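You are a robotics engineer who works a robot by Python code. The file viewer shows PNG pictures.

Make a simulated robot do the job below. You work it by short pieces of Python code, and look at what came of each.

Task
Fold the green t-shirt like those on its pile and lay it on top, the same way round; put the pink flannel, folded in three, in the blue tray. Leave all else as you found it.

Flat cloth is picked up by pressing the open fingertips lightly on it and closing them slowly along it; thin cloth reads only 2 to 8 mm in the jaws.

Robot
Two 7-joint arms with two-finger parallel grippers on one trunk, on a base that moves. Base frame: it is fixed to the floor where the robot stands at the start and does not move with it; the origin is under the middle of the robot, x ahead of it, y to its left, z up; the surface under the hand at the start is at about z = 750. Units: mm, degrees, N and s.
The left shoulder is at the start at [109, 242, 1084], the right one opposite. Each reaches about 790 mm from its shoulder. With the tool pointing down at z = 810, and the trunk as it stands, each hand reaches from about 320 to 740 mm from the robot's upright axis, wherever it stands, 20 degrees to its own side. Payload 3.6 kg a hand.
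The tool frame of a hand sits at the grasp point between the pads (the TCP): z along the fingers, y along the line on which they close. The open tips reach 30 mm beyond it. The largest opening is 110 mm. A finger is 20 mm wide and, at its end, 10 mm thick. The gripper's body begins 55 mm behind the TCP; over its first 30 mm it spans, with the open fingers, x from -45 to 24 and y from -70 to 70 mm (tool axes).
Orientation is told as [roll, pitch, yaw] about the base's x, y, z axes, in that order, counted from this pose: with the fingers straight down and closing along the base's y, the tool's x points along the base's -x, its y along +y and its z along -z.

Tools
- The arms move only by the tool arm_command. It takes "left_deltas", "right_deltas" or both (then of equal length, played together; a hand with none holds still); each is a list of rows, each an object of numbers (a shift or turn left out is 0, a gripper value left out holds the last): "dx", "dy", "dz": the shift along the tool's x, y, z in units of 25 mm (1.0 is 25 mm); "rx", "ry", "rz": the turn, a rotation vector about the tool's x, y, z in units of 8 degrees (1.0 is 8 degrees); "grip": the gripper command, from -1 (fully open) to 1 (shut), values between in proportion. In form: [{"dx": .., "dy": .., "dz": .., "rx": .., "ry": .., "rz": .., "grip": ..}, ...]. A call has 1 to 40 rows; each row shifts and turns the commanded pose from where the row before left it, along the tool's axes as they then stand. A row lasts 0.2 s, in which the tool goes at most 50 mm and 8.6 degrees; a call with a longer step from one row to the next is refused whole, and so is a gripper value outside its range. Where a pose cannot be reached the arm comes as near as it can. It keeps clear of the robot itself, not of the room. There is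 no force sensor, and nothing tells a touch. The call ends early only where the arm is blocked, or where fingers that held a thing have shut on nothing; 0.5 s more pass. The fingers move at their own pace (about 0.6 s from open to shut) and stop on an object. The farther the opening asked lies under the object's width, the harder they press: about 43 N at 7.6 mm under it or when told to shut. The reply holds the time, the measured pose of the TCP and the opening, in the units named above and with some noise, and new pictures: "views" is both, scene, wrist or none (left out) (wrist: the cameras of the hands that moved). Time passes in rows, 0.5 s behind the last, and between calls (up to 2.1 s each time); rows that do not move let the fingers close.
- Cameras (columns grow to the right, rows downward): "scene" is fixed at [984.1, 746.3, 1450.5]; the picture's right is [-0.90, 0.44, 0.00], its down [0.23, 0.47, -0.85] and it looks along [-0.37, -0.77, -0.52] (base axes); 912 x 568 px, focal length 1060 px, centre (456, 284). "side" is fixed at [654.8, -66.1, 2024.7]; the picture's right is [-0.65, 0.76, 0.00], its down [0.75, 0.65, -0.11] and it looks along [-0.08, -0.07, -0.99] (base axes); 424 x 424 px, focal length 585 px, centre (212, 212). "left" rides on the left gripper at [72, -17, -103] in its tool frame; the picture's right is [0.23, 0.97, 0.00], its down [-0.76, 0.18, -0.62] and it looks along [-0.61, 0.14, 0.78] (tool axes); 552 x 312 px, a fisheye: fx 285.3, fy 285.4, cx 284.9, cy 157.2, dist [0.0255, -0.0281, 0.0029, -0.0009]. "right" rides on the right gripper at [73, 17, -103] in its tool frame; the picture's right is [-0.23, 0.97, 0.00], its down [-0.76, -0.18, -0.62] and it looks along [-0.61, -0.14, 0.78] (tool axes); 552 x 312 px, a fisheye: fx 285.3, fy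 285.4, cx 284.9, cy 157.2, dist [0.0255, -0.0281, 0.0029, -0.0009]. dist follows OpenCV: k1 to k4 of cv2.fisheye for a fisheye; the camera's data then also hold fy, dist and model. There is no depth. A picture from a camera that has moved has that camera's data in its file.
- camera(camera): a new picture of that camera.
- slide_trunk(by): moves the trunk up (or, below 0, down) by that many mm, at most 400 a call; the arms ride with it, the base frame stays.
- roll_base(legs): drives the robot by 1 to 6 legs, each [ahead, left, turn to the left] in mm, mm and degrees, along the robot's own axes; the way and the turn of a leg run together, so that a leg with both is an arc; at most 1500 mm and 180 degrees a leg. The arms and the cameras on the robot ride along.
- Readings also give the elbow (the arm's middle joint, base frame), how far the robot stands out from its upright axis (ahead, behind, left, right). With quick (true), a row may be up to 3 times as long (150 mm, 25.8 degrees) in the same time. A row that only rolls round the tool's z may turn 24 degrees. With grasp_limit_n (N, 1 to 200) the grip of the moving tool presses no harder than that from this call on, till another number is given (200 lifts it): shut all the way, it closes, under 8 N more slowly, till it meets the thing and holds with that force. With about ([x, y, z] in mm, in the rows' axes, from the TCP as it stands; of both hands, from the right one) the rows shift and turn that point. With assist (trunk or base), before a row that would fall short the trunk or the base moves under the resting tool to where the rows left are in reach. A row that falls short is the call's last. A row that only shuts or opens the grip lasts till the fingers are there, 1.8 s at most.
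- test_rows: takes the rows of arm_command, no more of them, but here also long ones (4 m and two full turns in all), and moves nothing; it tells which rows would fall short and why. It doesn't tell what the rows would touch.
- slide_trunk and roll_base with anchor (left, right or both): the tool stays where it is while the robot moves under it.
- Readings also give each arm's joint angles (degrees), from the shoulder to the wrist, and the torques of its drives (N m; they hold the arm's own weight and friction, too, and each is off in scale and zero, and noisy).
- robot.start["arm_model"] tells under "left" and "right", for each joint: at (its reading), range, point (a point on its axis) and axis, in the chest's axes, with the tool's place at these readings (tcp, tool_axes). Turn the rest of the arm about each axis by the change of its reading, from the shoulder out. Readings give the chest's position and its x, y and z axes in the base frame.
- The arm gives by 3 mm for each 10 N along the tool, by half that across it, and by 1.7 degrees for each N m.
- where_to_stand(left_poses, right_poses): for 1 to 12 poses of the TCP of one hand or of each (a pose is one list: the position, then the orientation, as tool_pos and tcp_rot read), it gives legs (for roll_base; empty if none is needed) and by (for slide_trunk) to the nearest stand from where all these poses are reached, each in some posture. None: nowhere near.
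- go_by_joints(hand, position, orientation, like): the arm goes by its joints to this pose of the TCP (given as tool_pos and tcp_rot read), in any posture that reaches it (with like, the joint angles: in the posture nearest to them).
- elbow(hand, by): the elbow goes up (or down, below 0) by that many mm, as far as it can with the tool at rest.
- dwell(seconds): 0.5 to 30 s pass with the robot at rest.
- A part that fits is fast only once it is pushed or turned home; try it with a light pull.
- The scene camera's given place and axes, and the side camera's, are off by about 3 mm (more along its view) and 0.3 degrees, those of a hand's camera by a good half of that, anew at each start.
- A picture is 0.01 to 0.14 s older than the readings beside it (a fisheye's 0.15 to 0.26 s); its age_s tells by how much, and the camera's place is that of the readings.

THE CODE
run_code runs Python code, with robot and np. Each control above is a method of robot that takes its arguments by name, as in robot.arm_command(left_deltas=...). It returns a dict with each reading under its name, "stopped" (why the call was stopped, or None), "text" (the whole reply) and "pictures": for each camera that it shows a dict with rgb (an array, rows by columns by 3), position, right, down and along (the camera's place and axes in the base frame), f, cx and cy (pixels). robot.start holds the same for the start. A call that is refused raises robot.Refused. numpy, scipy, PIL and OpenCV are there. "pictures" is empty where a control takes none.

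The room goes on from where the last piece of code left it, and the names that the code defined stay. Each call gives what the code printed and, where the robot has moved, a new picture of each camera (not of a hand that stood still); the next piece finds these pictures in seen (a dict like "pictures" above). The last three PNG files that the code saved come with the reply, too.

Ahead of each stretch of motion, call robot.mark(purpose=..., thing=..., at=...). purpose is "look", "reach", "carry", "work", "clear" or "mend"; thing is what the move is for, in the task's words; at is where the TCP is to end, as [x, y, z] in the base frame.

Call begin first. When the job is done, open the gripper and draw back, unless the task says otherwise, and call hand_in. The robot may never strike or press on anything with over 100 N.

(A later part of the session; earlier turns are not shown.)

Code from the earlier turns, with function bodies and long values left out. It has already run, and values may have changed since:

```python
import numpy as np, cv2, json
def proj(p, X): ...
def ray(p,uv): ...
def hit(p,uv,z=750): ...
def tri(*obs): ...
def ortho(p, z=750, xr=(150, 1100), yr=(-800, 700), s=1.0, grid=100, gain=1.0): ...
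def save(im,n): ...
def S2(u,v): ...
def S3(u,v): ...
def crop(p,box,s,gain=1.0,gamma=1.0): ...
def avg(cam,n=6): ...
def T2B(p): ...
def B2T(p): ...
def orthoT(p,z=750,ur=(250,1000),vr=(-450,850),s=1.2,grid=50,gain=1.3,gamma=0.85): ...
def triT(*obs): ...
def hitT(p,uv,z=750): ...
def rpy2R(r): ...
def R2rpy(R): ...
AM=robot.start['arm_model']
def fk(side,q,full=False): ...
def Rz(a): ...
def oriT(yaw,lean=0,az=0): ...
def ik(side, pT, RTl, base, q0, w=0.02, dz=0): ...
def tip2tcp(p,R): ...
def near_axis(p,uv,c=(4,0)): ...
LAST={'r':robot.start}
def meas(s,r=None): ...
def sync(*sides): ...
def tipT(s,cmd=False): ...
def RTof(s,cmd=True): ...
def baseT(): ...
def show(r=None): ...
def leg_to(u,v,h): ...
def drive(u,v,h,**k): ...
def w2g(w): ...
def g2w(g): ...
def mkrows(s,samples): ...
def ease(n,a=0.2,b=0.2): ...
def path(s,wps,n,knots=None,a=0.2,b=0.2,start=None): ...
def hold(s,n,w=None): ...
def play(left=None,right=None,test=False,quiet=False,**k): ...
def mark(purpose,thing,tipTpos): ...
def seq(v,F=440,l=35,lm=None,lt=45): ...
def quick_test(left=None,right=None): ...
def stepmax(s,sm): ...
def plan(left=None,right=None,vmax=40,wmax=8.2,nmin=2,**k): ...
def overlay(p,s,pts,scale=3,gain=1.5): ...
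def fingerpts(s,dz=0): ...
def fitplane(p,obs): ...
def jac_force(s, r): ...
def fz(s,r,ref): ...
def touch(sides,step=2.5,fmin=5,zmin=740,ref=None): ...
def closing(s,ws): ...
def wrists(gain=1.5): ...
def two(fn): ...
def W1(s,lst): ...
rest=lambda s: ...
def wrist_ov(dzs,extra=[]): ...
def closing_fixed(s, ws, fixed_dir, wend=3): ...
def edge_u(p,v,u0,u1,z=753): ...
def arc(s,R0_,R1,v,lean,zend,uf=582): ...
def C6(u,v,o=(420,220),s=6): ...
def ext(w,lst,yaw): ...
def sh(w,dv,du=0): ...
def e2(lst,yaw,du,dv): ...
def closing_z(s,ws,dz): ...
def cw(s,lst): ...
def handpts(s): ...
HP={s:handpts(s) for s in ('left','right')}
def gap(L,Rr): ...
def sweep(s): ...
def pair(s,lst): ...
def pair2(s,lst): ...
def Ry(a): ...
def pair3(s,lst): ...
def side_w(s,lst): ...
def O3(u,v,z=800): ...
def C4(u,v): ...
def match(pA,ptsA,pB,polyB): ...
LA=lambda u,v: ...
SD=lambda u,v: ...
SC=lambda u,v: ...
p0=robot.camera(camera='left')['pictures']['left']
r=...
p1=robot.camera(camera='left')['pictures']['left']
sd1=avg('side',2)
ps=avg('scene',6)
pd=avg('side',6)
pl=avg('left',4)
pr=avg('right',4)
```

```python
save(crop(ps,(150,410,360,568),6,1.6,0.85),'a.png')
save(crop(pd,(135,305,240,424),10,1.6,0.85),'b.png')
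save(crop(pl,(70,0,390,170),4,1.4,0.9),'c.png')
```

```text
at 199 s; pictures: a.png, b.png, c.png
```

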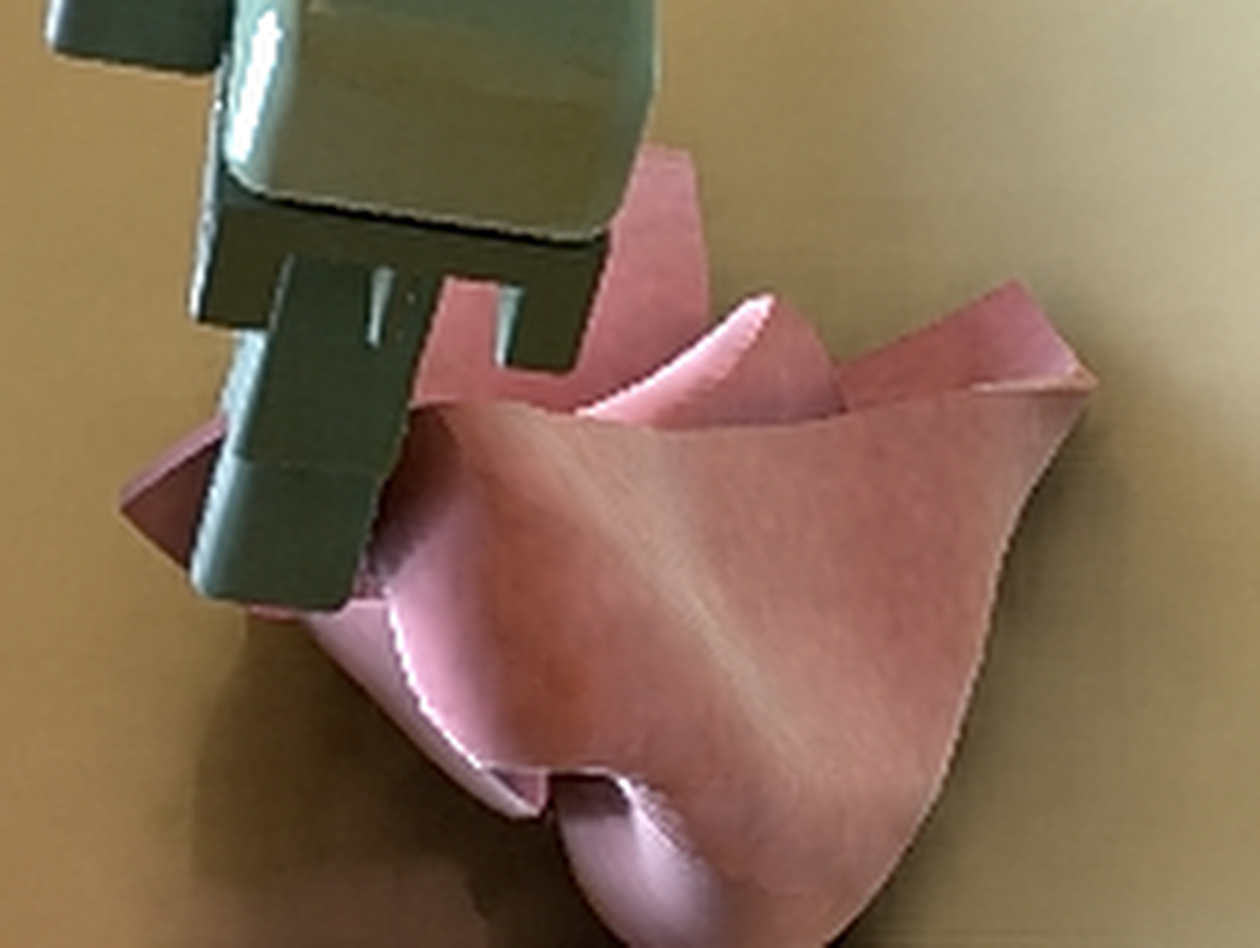

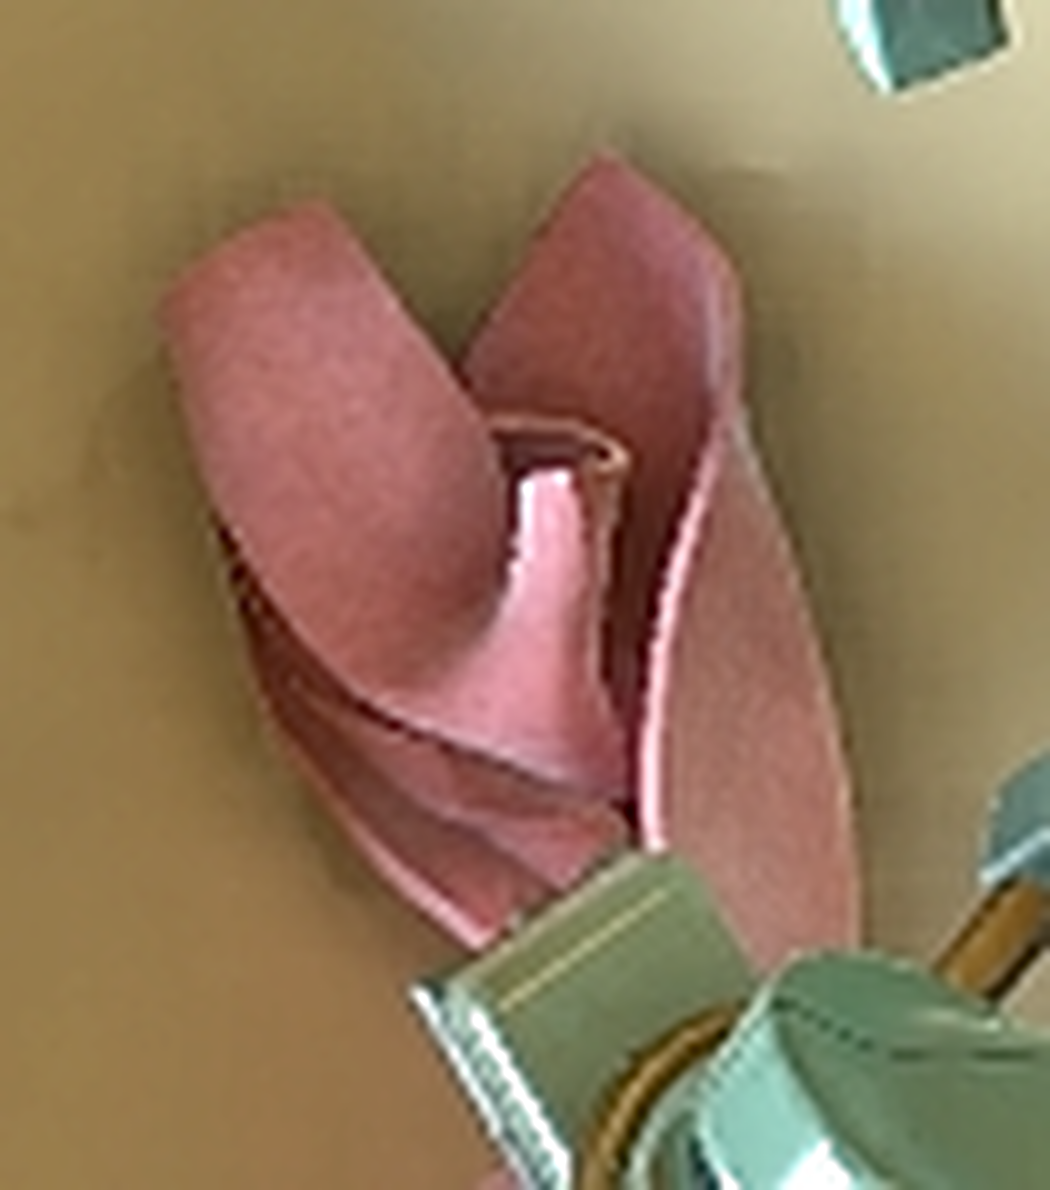

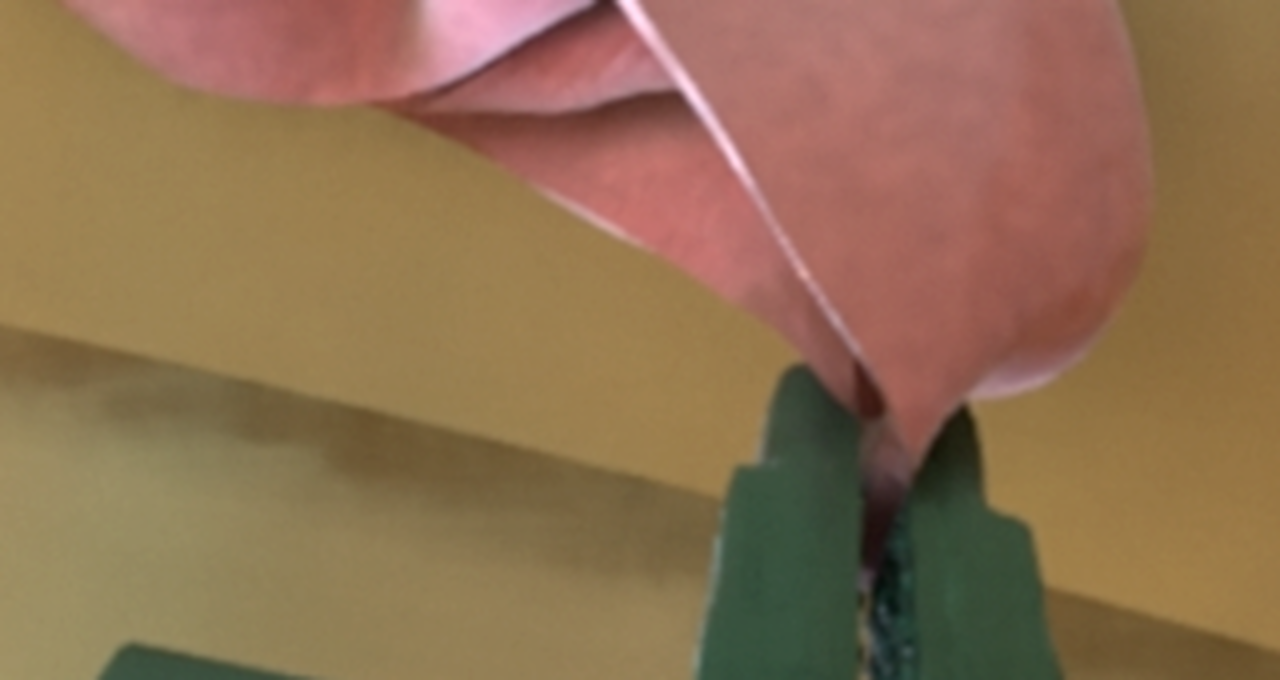

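```python
def cpx(x,y,x0,y0,s): return (x0+(x+0.5)/s-0.5, y0+(y+0.5)/s-0.5)
SC=lambda x,y: cpx(x,y,150,410,6); SD=lambda x,y: cpx(x,y,135,305,10)
print('c1',triT((ps,SC(1018,283)),(pd,SD(607,152))))
for q in [(735,270),(738,330),(728,410)]:
    print('v2',q,triT((ps,SC(1097,382)),(pd,SD(*q))))
print('edge c1c4',hitT(ps,SC(845,378),753),hitT(pd,SD(465,360),753),hitT(pd,SD(535,255),753))
print('loop',triT((ps,SC(692,150)),(pd,SD(325,200))))
print('peak',triT((ps,SC(768,297)),(pd,SD(550,475))))
for q in [(690,500),(660,650),(652,800)]:
    for q2 in [(990,390),(850,415),(700,432),(560,410)]:
        X,r=triT((ps,SC(*q2)),(pd,SD(*q)))
        if np.max(r)<3: print(q,q2,X,r)
print(LAST['r']['text'])
```

```text
c1 (array([703.6, 265.2, 757.3]), array([2.8, 2.8]))
v2 (735, 270) (array([689. , 298.8, 765.1]), array([2.3, 2.3]))
v2 (738, 330) (array([690.7, 309.3, 774.4]), array([0.5, 0.5]))
v2 (728, 410) (array([694.2, 321.9, 785.5]), array([5.3, 5.3]))
edge c1c4 [733.6 282.2 753. ] [747.4 291.4 753. ] [724.4 278.1 753. ]
loop (array([759. , 247.3, 772.7]), array([1.2, 1.2]))
peak (array([738. , 316.5, 800.1]), array([0.7, 0.7]))
(652, 800) (700, 432) [741.9 379.5 829.5] [2. 2.]
t: 199.1
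left_tool_pos: [882.0, 89.2, 879.0]
left_tcp_rot: [0.1, -17.9, -18.1]
left_opening: 4.0
left_joint angles: [98.7, 26.8, -82.5, 55.6, 99.9, -90.9, 61.1]
left_joint torques: [21.65, 0.25, 4.77, 1.57, -0.25, 0.02, -0.07]
left_elbow: [621.9, 314.0, 1058.2]
right_tool_pos: [649.0, -99.9, 910.0]
right_tcp_rot: [-0.1, 0.2, -94.9]
right_opening: 40.3
right_joint angles: [121.0, 4.6, -114.2, 69.4, -92.3, 90.1, -76.4]
right_joint torques: [14.65, 0.72, 7.07, -2.09, -0.07, 0.04, 0.04]
right_elbow: [402.9, -241.1, 1161.1]
left joints allow a turn about the tool's z of: [230.0, -110.0]
trunk travel left (down, up): [-202.0, 561.0]
robot x, y, heading: [116.1, 136.0, -23.2]
stands out: [750.0, 310.0, 420.0, 310.0]
chest position: [199.6, 104.8, 1088.1]
chest axes: [[0.8925, -0.375, -0.2504], [0.3874, 0.9219, 0.0001], [0.2308, -0.0971, 0.9681]]
at 199 s; pictures: none, as the robot has not moved
```

```python
Rp=oriT(-149,18,31)
pin=np.array([712,284.3,752.])
ax=Rp[:,2]
pre=pin-np.array([0,0,38])*-1+np.array([-4,-3,0])
print(pre)
_,Rr=plan(None,[(np.array([690,255,850.]),oriT(-130,13,31),32),(pre,Rp,30)],vmax=35,wmax=8.2,a=0.15,b=0.25)
print(len(Rr)); print(quick_test(None,Rr)[:600])
L=hold('left',len(Rr)); print(gap(L,Rr))
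q0=LAST['r']['right_joint angles']; b=baseT()
for tip,R in [(pre,Rp),(pin,Rp),(np.array([620,170,1040.]),oriT(-100,15,20)),(np.array([620,170,1040.]),oriT(-100,0,20))]:
    q,e,pts=ik('right',tip-30*R[:,2],R,b,q0); print(q.round(),round(e,1),pts[3].round())
print(np.array(AM['right']['range']))
```

```text
[708.  281.3 790. ]
12
every row is in reach
[114, 98, 83, 73, 66, 56, 45, 40, 40, 42, 44, 45]
[ 102.  -18. -112.   34.  -99.   70.    2.] 0.0 [ 447.   49. 1060.]
[  91.  -22.  -94.   21. -120.   72.   -6.] 1.8 [ 429.   73. 1019.]
[ 138.   11. -106.   81.  -94.   92.  -41.] 0.0 [ 423. -101. 1249.]
[ 137.    0. -112.   60.  -87.  110.  -63.] 0.0 [ 428.  -46. 1241.]
[[ -66.  170.]
 [ -23.  147.]
 [-147.  147.]
 [   2.  144.]
 [-164.  164.]
 [-164.  164.]
 [-172.  172.]]
at 199 s; pictures: scene, side
```

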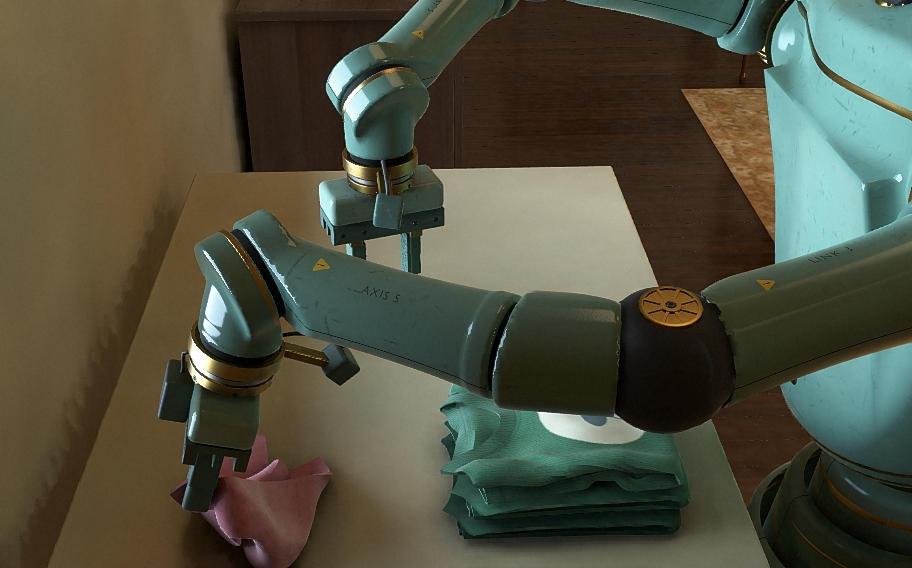

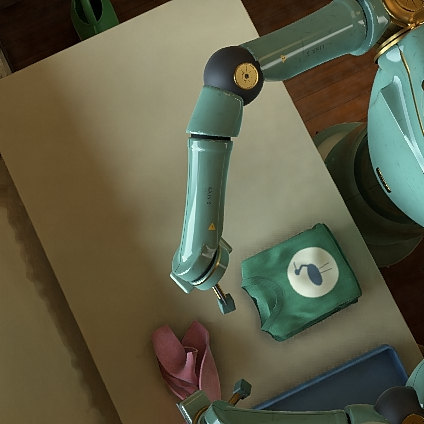

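```python
for lean in (20,23,26):
    Rp=oriT(-149,lean,31)
    pin=np.array([712,284.3,750.]); pre=pin+[-4,-3,40]
    _,Rr=plan(None,[(np.array([684,250,850.]),oriT(-132,lean*0.8,31),32),(pre,Rp,30)],vmax=35,wmax=8.2,a=0.15,b=0.25)
    Rr2=Rr+[(pre+(pin-pre)*t,Rp,None) for t in (0.3,0.6,0.85,1)]
    print(lean,len(Rr),quick_test(None,Rr2)[:300]); print(gap(hold('left',len(Rr2)),Rr2))
    q,e,pts=ik('right',pin-30*Rp[:,2],Rp,b,q0); print(q.round(),round(e,1),pts[3].round())
    # clearance of the hand's points to the pile
    m=1e9
    for tip,R,_ in Rr2:
        P=HP['right']@R.T+tip2tcp(tip,R)
        d=np.maximum(np.maximum(np.array([360,190,750])-P,P-np.array([590,375,825])),0); m=min(m,np.linalg.norm(d,axis=1).min())
    print('pile clearance',round(m))
```

```text
20 13 every row is in reach
[115, 105, 94, 85, 80, 74, 64, 55, 50, 47, 47, 47, 47, 48, 48, 49, 50]
[  96.  -20. -113.   28.  -99.   64.    2.] 0.0 [ 438.   61. 1031.]
pile clearance 21
23 13 every row is in reach
[116, 106, 96, 88, 83, 78, 69, 60, 54, 51, 50, 50, 50, 50, 51, 53, 54]
[  97.  -15. -111.   37. -106.   60.   10.] 0.0 [ 448.   38. 1034.]
pile clearance 16
26 13 every row is in reach
[116, 108, 98, 91, 86, 82, 74, 65, 59, 54, 54, 54, 54, 53, 55, 57, 58]
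[  96.  -12. -108.   44. -114.   58.   17.] 0.0 [ 453.   20. 1030.]
pile clearance 11
at 199 s; pictures: scene, side
```

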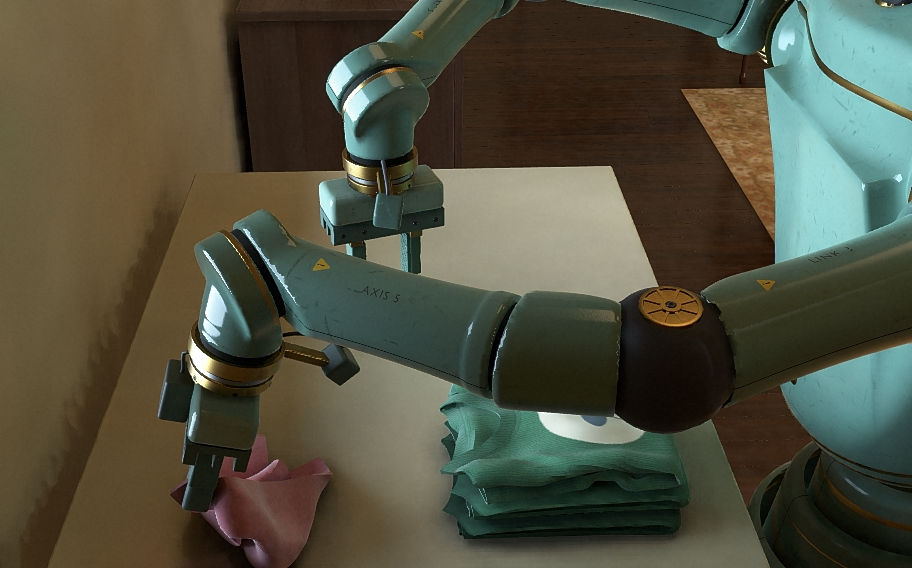

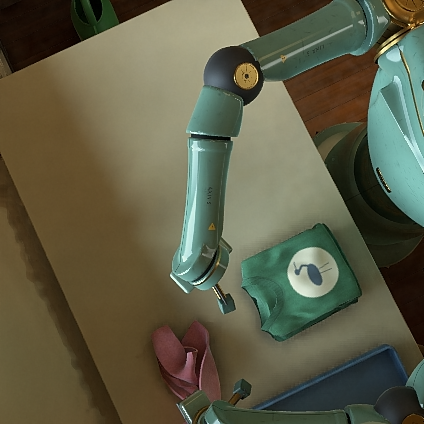

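```python
Rp=oriT(-149,21,31)
pin=np.array([712,284.3,754.]); pre=pin+[-3,-2,32]
_,Rr=plan(None,[(np.array([684,250,850.]),oriT(-132,17,31),32),(pre,Rp,30)],vmax=35,wmax=8.2,a=0.15,b=0.25)
mark('reach','pink flannel',pin)
r=play(None,Rr)
ps=avg('scene',4); pd=avg('side',4)
save(wrist_ov({'right':-(tipT('right')[2]-756)},[np.array([703.6,265.2,755]),np.array([724.4,278.1,753]),np.array([747.4,291.4,753]),np.array([689,298.8,765])]),'a.png')
save(crop(ps,(150,330,480,568),4,1.6,0.85),'b.png')
```

```text
t 202.5 stopped None base (np.float64(53.1), np.float64(170.8), np.float64(0.0)) chest [199.5, 105.1, 1088.2]
  left tip [784.7 430.7 850.2] cmd [785. 430. 850.] rpyT [  0.1 -17.8   5.1] open 4.0 q [ 99  27 -82  55 100 -91  61] tau [20.79, 0.35, 4.77, 1.88, -0.3, 0.16, -0.05]
  right tip [709.8 281.5 786.4] cmd [709.  282.3 786. ] rpyT [-1.000e-01  2.110e+01 -1.491e+02] open 30.4 q [ 102  -12 -110   45 -105   65   12] tau [15.13, -0.22, 5.08, -1.27, -0.3, -0.26, 0.05]
at 202 s; pictures: scene, right, side, a.png, b.png
```

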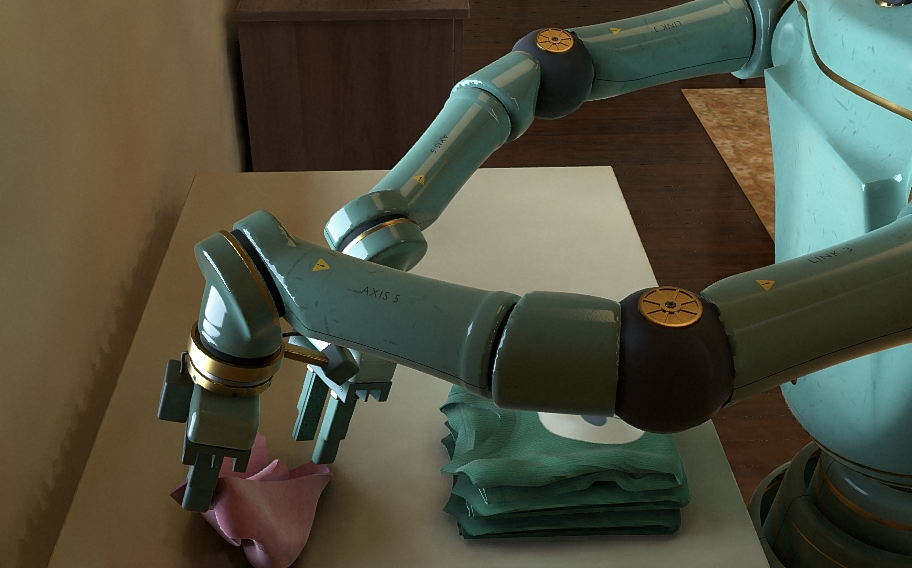

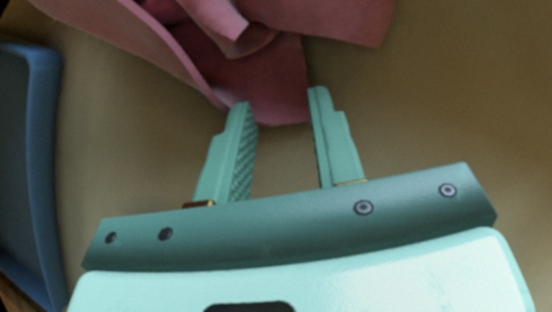

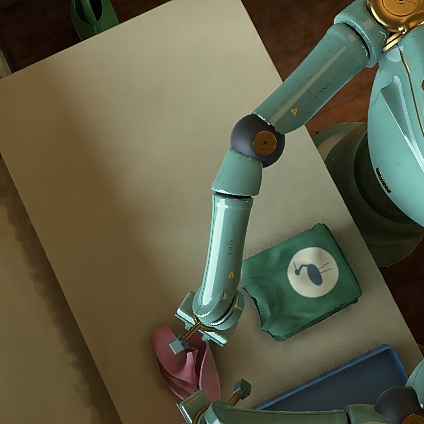

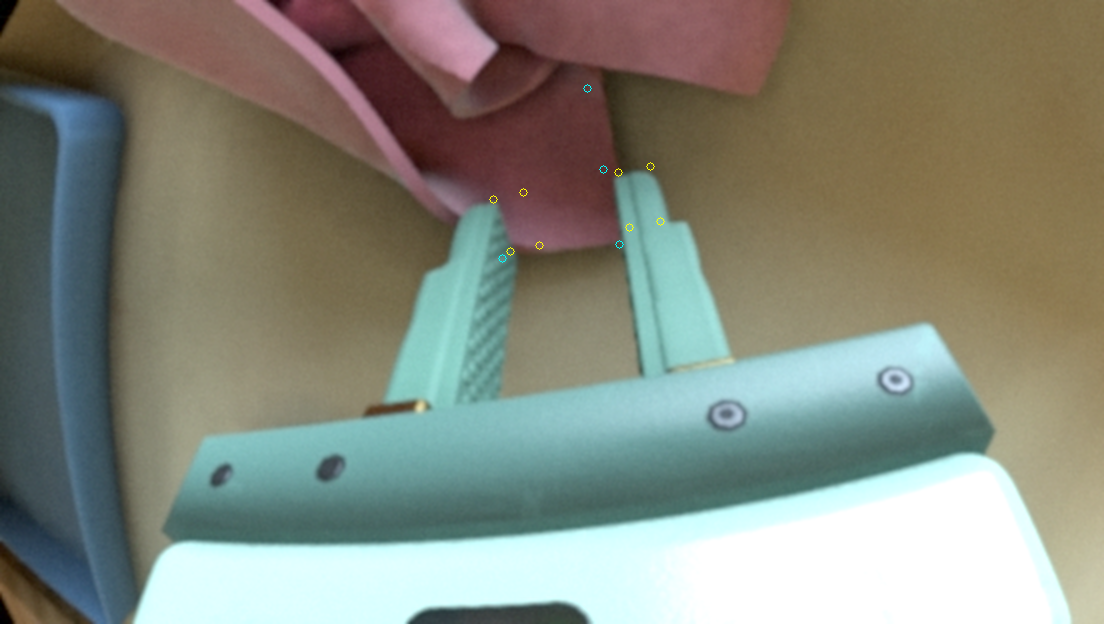

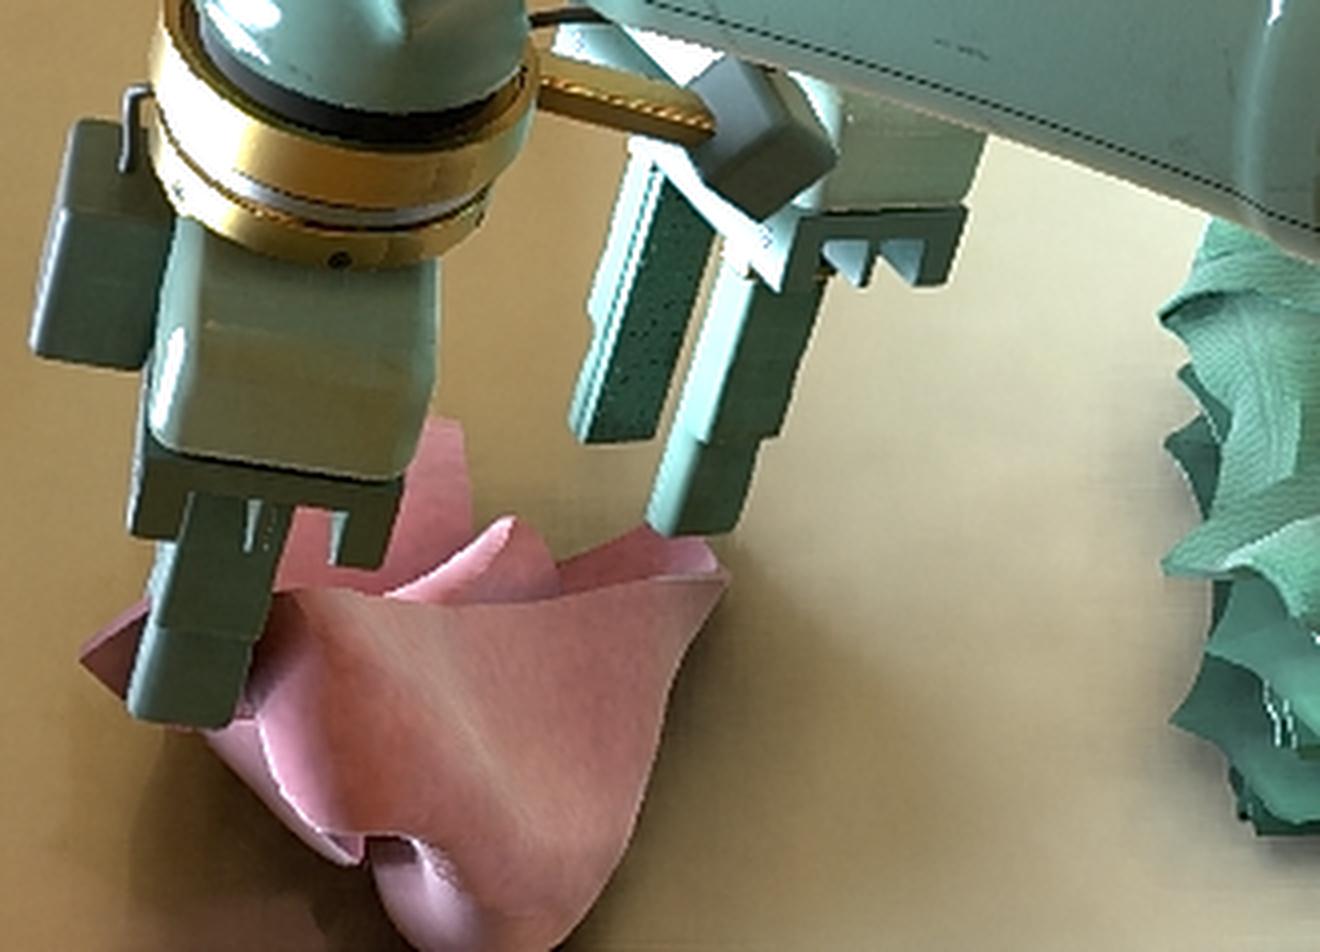

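```python
pin=np.array([713.4,282.7,761.])
_,Rr=plan(None,[(pin,Rp,None)],vmax=12,a=0.1,b=0.4)
r=play(None,Rr,quiet=True); ref=r
print(r['right_joint torques'],tipT('right'))
touch(['right'],step=3,fmin=5,zmin=747,ref=ref)
save(wrist_ov({'right':0}),'a.png')
```

```text
[15.0, -0.62, 4.86, -0.89, -0.27, -0.2, 0.07] [713.96894726 281.53987335 760.99262986]
right cmd z 758.0 meas 758.6 F 1.2 [14.28, -0.96, 4.73, -0.94]
right cmd z 755.0 meas 757.1 F 3.8 [12.9, -0.73, 4.12, -0.63]
right cmd z 752.0 meas 756.7 F 8.5 [10.29, -1.06, 3.23, -0.34]
at 205 s; pictures: scene, right, side, a.png
```

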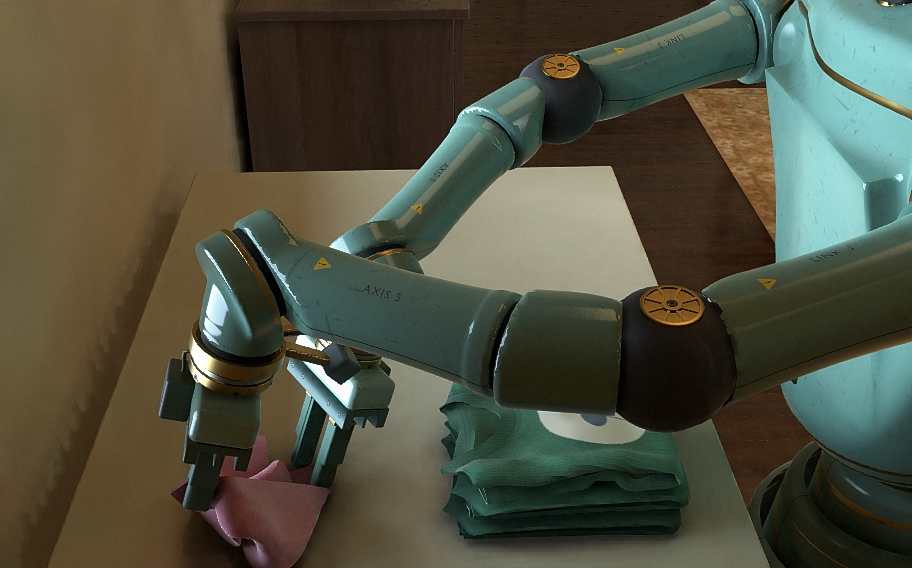

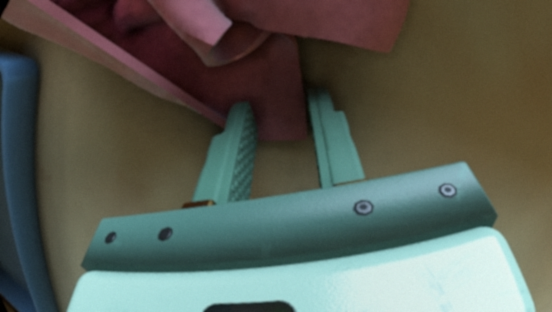

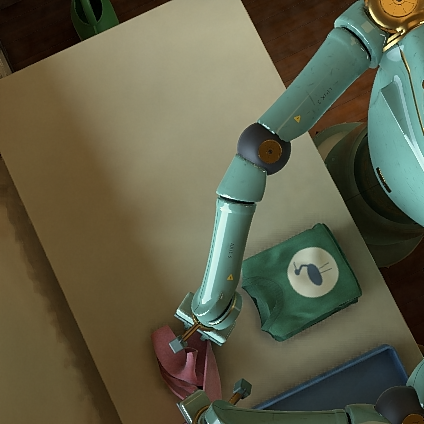

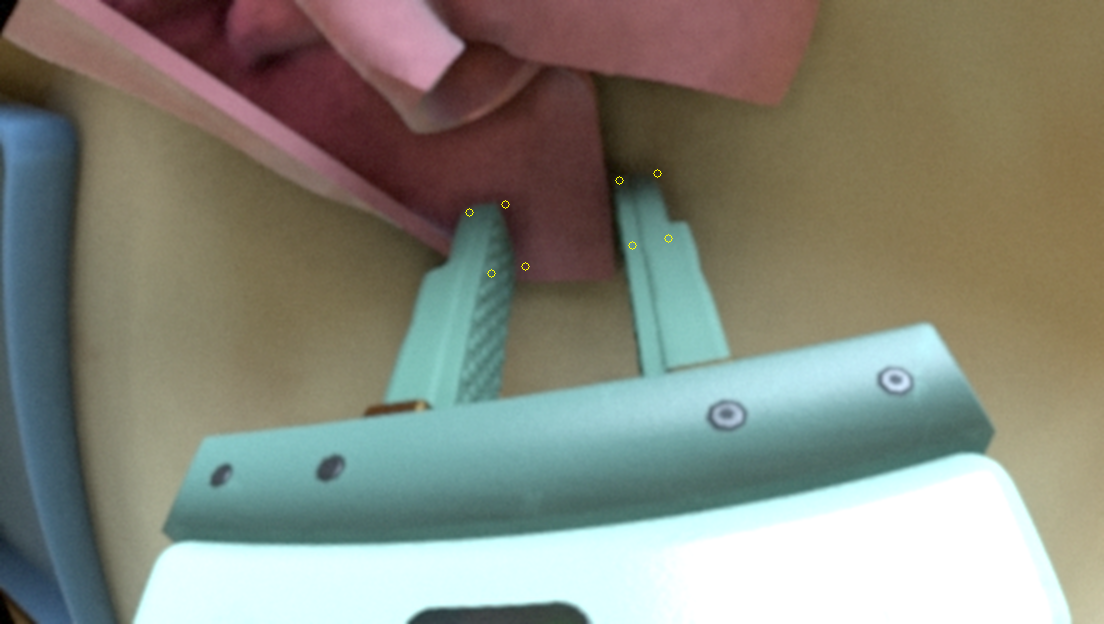

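```python
r=play(None,closing('right',[25,20,15,10,0,0]))
save(wrist_ov({'right':0}),'a.png')
```

```text
t 207.8 stopped None base (np.float64(53.1), np.float64(170.8), np.float64(0.0)) chest [198.9, 105.2, 1088.5]
  left tip [784.2 430.4 850.8] cmd [785. 430. 850.] rpyT [  0.1 -17.9   5.1] open 4.0 q [ 99  27 -82  55 100 -91  61] tau [21.67, 1.37, 4.97, 1.94, -0.46, 0.08, -0.07]
  right tip [713.7 282.9 756.5] cmd [713.4 282.7 752. ] rpyT [-1.000e-01  2.130e+01 -1.492e+02] open 3.6 q [  98  -14 -111   39 -105   63    9] tau [11.05, -0.7, 2.89, -0.77, -0.08, 0.24, 0.02]
at 208 s; pictures: scene, right, side, a.png
```

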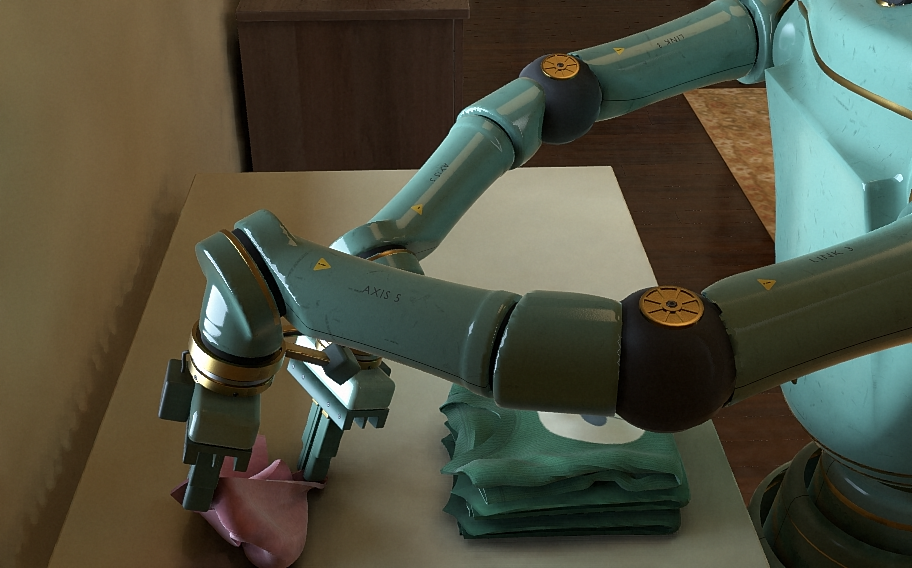

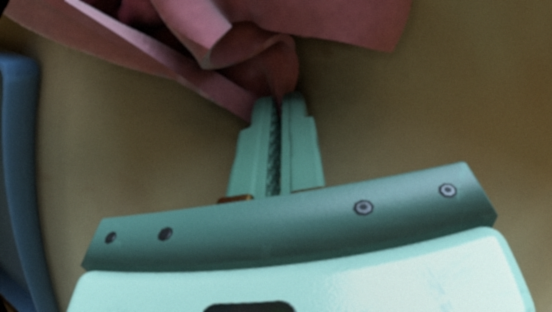

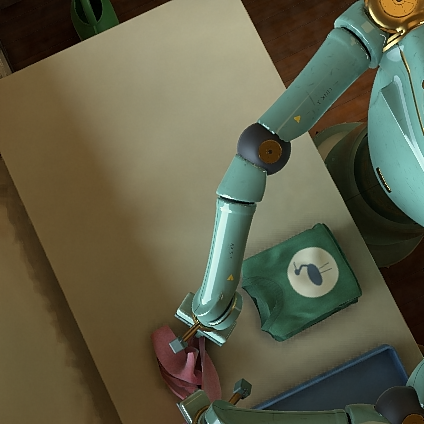

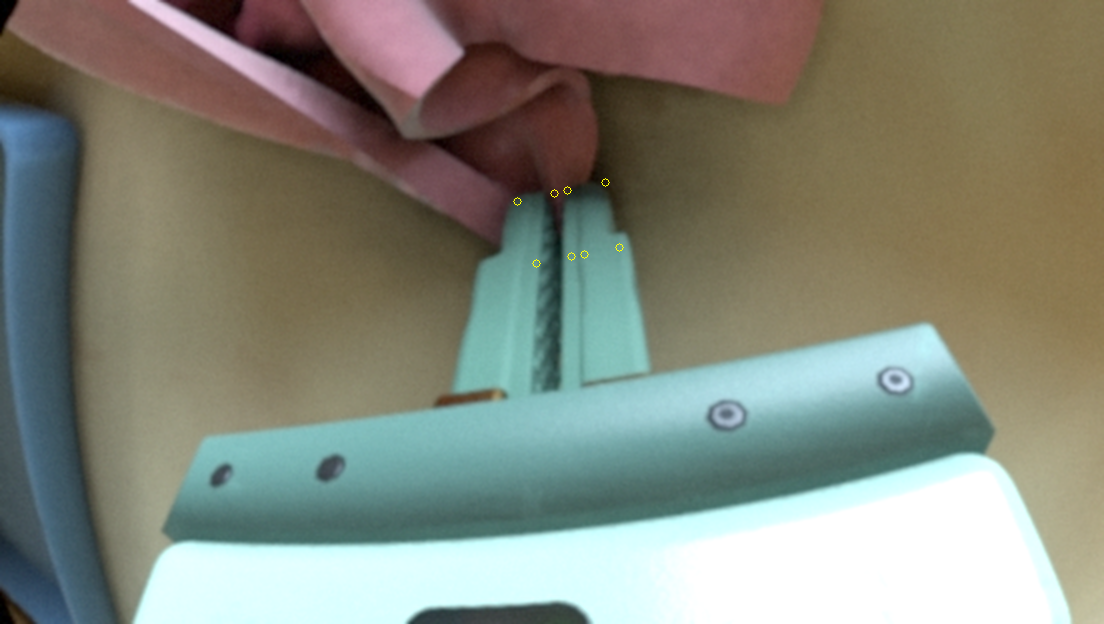

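```python
Lw=[(np.array([770,432,895.]),oriT(0,18,5),None),(np.array([715,420,1030.]),oriT(-25,18,0),None)]
Rw=[(np.array([708,268,850.]),oriT(-143,21,31),None),(np.array([675,210,1030.]),oriT(-118,18,25),None)]
L,Rr=plan(Lw,Rw,vmax=36,knots=[0,0.35,1],a=0.25,b=0.25)
print(len(L),quick_test(L,Rr)[:400]); print(gap(L,Rr)); print([round(np.linalg.norm(a[0]-c[0])) for a,c in zip(L,Rr)])
def pile_clear(s,sm):
    m=1e9
    for tip,R,_ in sm:
        P=HP[s]@R.T+tip2tcp(tip,R)
        d=np.maximum(np.maximum(np.array([360,190,750])-P,P-np.array([590,375,825])),0); m=min(m,np.linalg.norm(d,axis=1).min())
    return round(m)
print(pile_clear('right',Rr),pile_clear('left',L))
if quick_test(L,Rr).startswith('every') and min(gap(L,Rr))>25:
    mark('carry','pink flannel',[675,210,1030])
    r=play(L,Rr)
    ps=avg('scene',4); pd=avg('side',4)
    save(crop(ps,(100,150,560,568),2.6,1.4,0.85),'a.png')
```

```text
11 every row is in reach
[52, 52, 52, 56, 56, 55, 54, 54, 56, 58, 59]
[189, 185, 182, 181, 183, 186, 192, 199, 206, 211, 214]
23 130
t 210.6 stopped None base (np.float64(53.1), np.float64(170.8), np.float64(0.0)) chest [199.7, 105.2, 1088.1]
  left tip [ 714.1  417.5 1030.4] cmd [ 715.  420. 1030.] rpyT [  7.9 -16.3 -26.4] open 4.0 q [ 117   35  -80   75  123 -116   53] tau [19.77, 2.02, 5.16, -0.81, -1.28, -0.89, -0.21]
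  right tip [ 674.8  210.8 1031.3] cmd [ 675.  210. 1030.] rpyT [  10.6   14.6 -116.8] open 3.6 q [ 133    3 -106   65  -95   90  -28] tau [13.85, 3.97, 4.35, -2.53, -0.74, 0.42, -0.07]
at 214 s; pictures: scene, right, left, side, a.png
```

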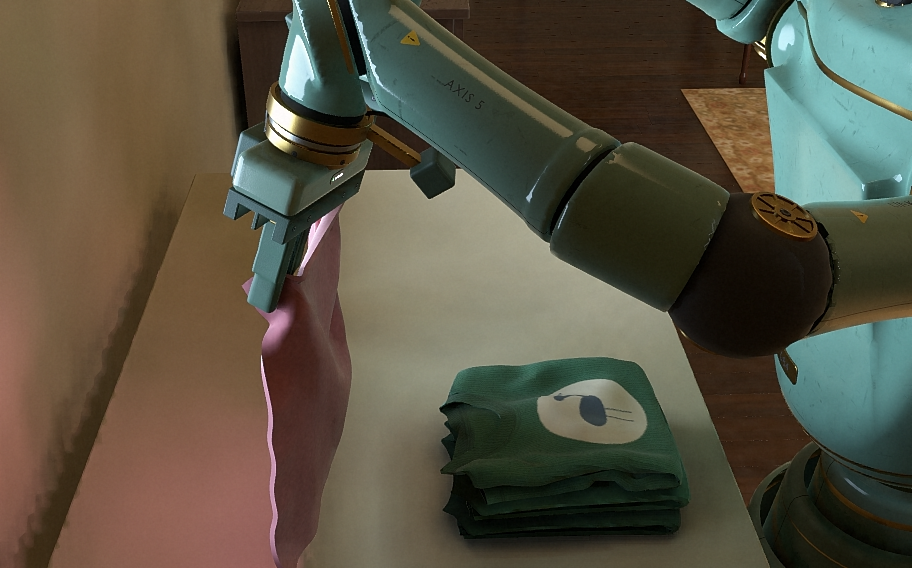

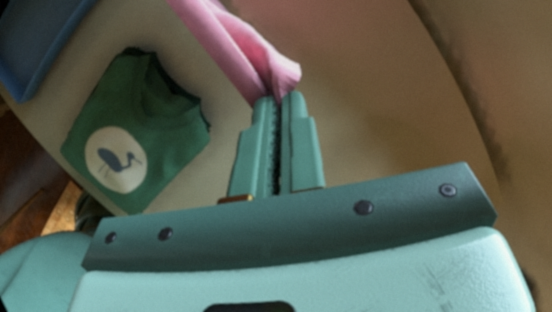

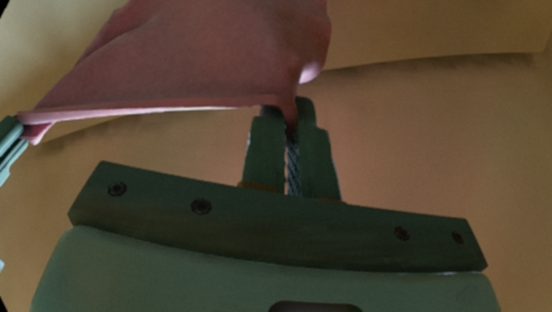

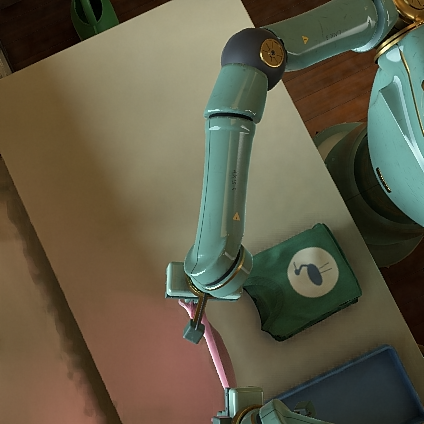

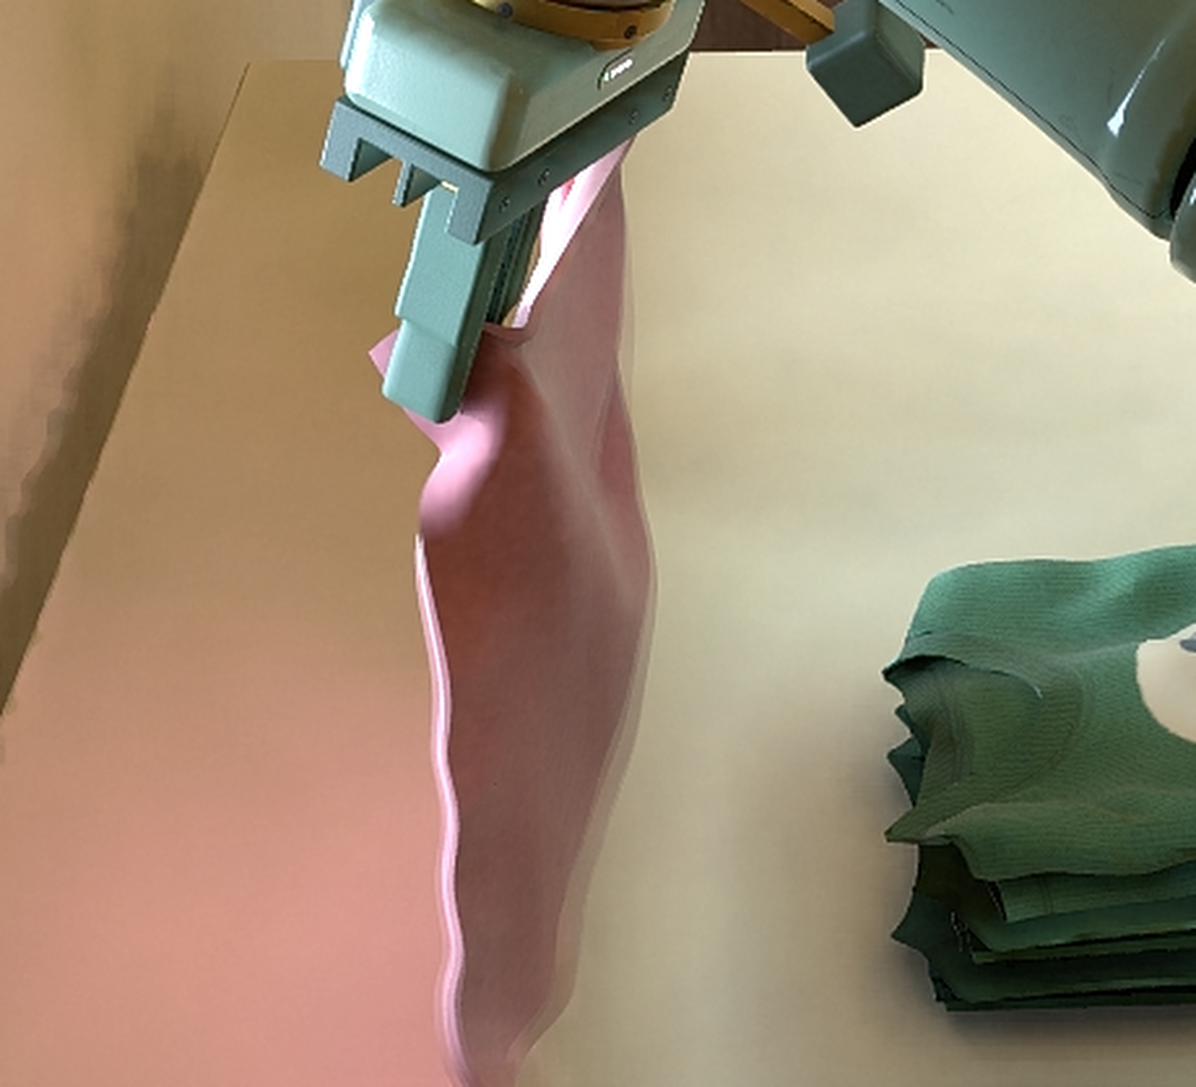

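```python
ps=avg('scene',4); pd=avg('side',6); pl=avg('left',4); pr=avg('right',4)
save(crop(ps,(200,170,420,568),3,1.5,0.85),'a.png')
save(np.hstack([crop(pd,(150,270,270,424),6,1.5,0.85)]),'b.png')
save(np.vstack([crop(pl,(0,0,400,200),3,1.7,0.8),crop(pr,(50,0,450,200),3,1.2,0.9)]),'c.png')
print(robot.camera(camera='side')['text'][:700])
```

```text
taken
at 215 s; pictures: a.png, b.png, c.png
```

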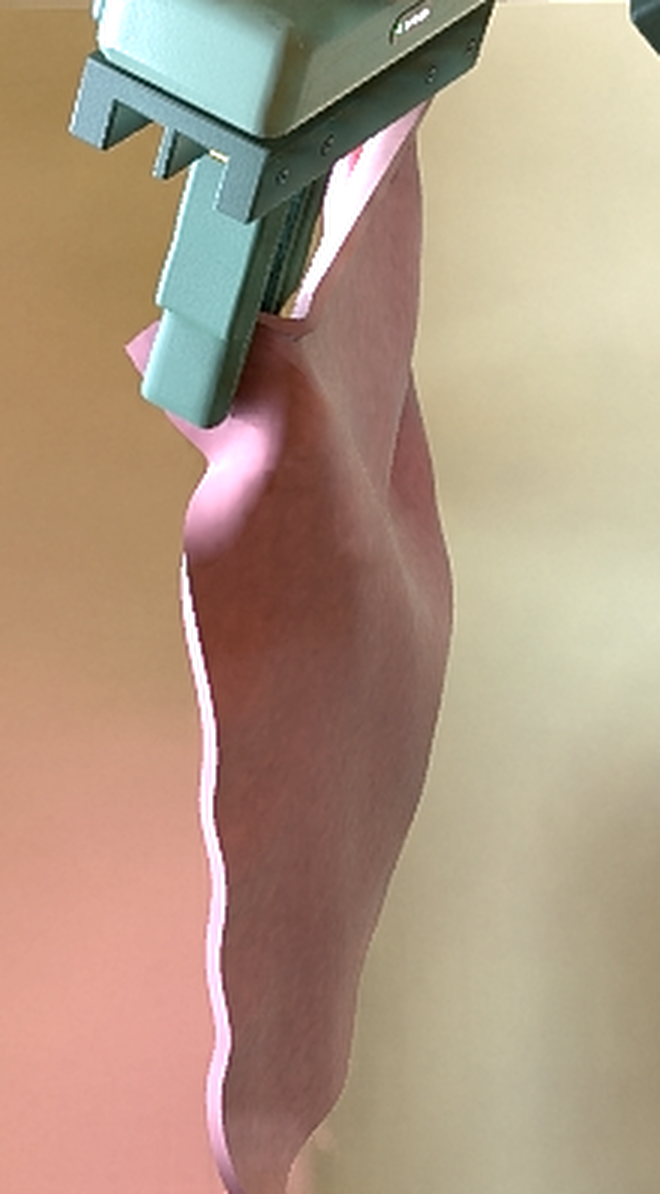

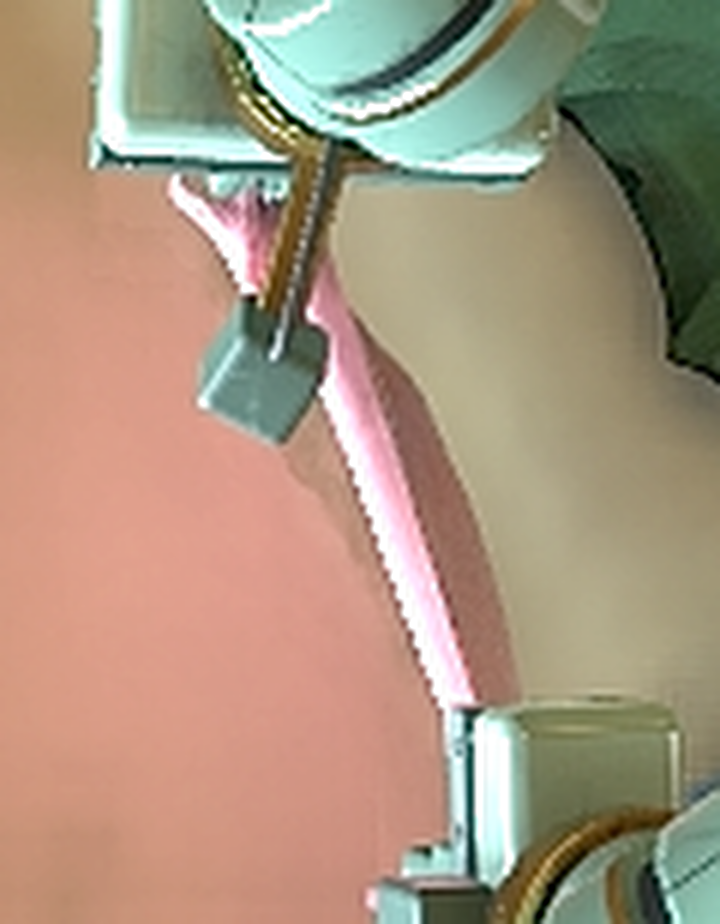

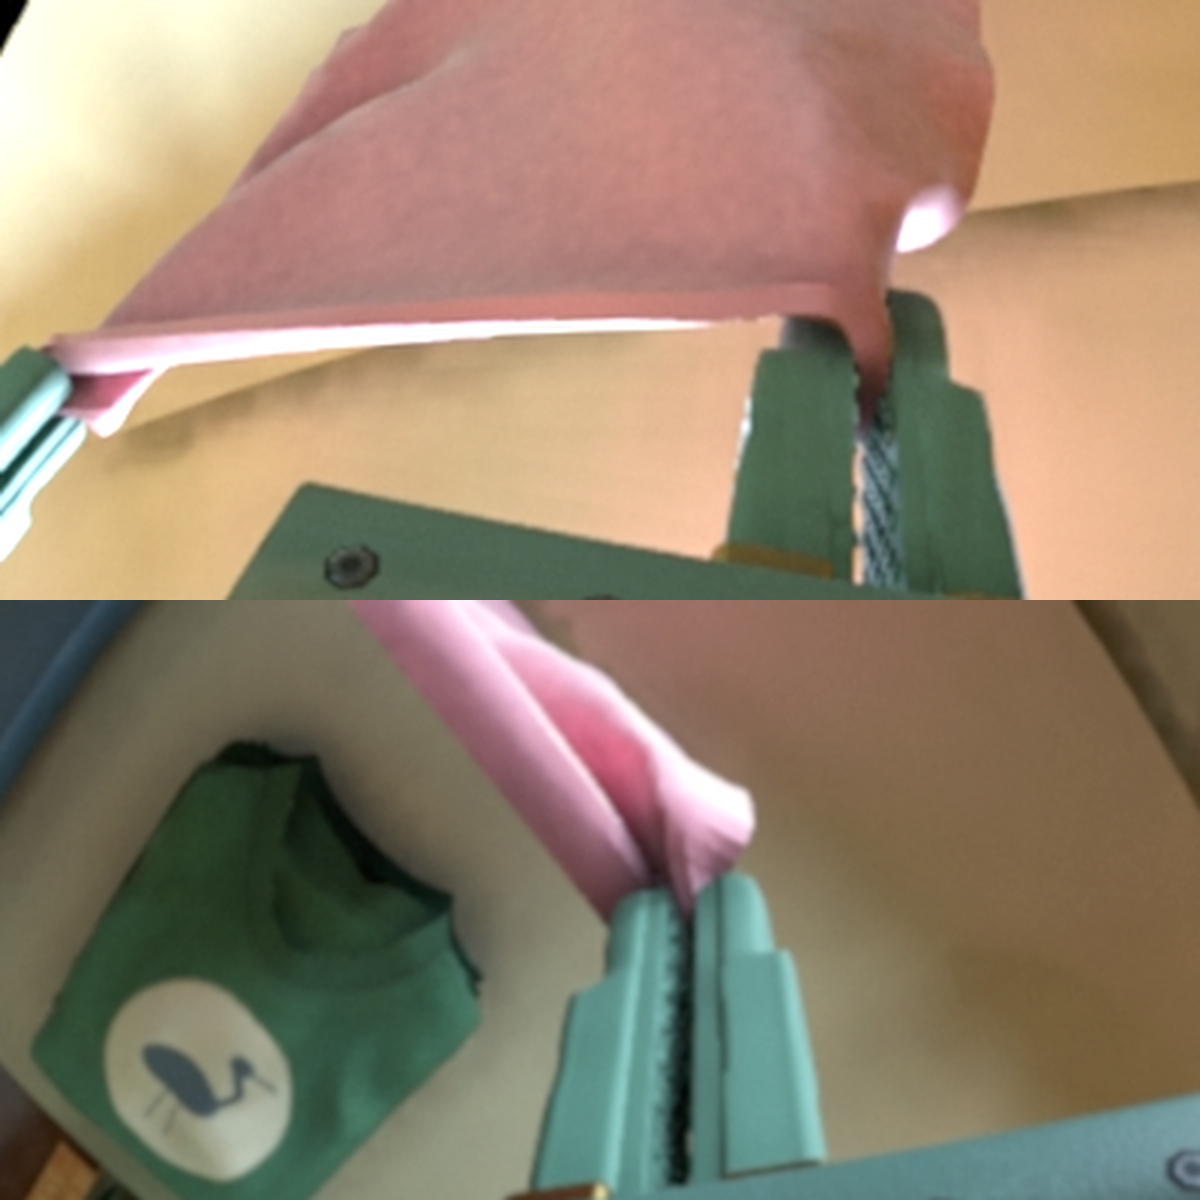

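```python
print(LAST['r']['left_elbow'],LAST['r']['right_elbow'])
mark('carry','pink flannel',[667,-91,1030])
r=drive(45,-130,0)
ps=avg('scene',4); pd=avg('side',4)
save(crop(ps,(150,0,560,480),2.4,1.4,0.85),'a.png')
save(crop(pd,(50,100,260,330),4,1.4,0.85),'b.png')
```

```text
[614.9, 363.2, 1145.1] [384.9, -222.0, 1224.1]
t 217.3 stopped None base (np.float64(44.2), np.float64(-131.8), np.float64(1.1)) chest [75.4, -174.6, 1087.7]
  left tip [ 708.   118.1 1030. ] cmd [ 708.   118.1 1030. ] rpyT [  7.8 -16.3 -25.8] open 4.0 q [ 117   35  -80   75  123 -116   52] tau [19.23, 2.43, 5.42, -0.29, -1.35, -0.77, -0.23]
  right tip [ 670.5  -89.7 1031.3] cmd [ 670.5  -89.7 1031.3] rpyT [  10.6   14.5 -116.2] open 3.6 q [ 133    3 -106   65  -95   90  -28] tau [13.91, 3.84, 3.85, -3.13, -0.81, 0.39, -0.08]
at 220 s; pictures: scene, right, left, side, a.png, b.png
```

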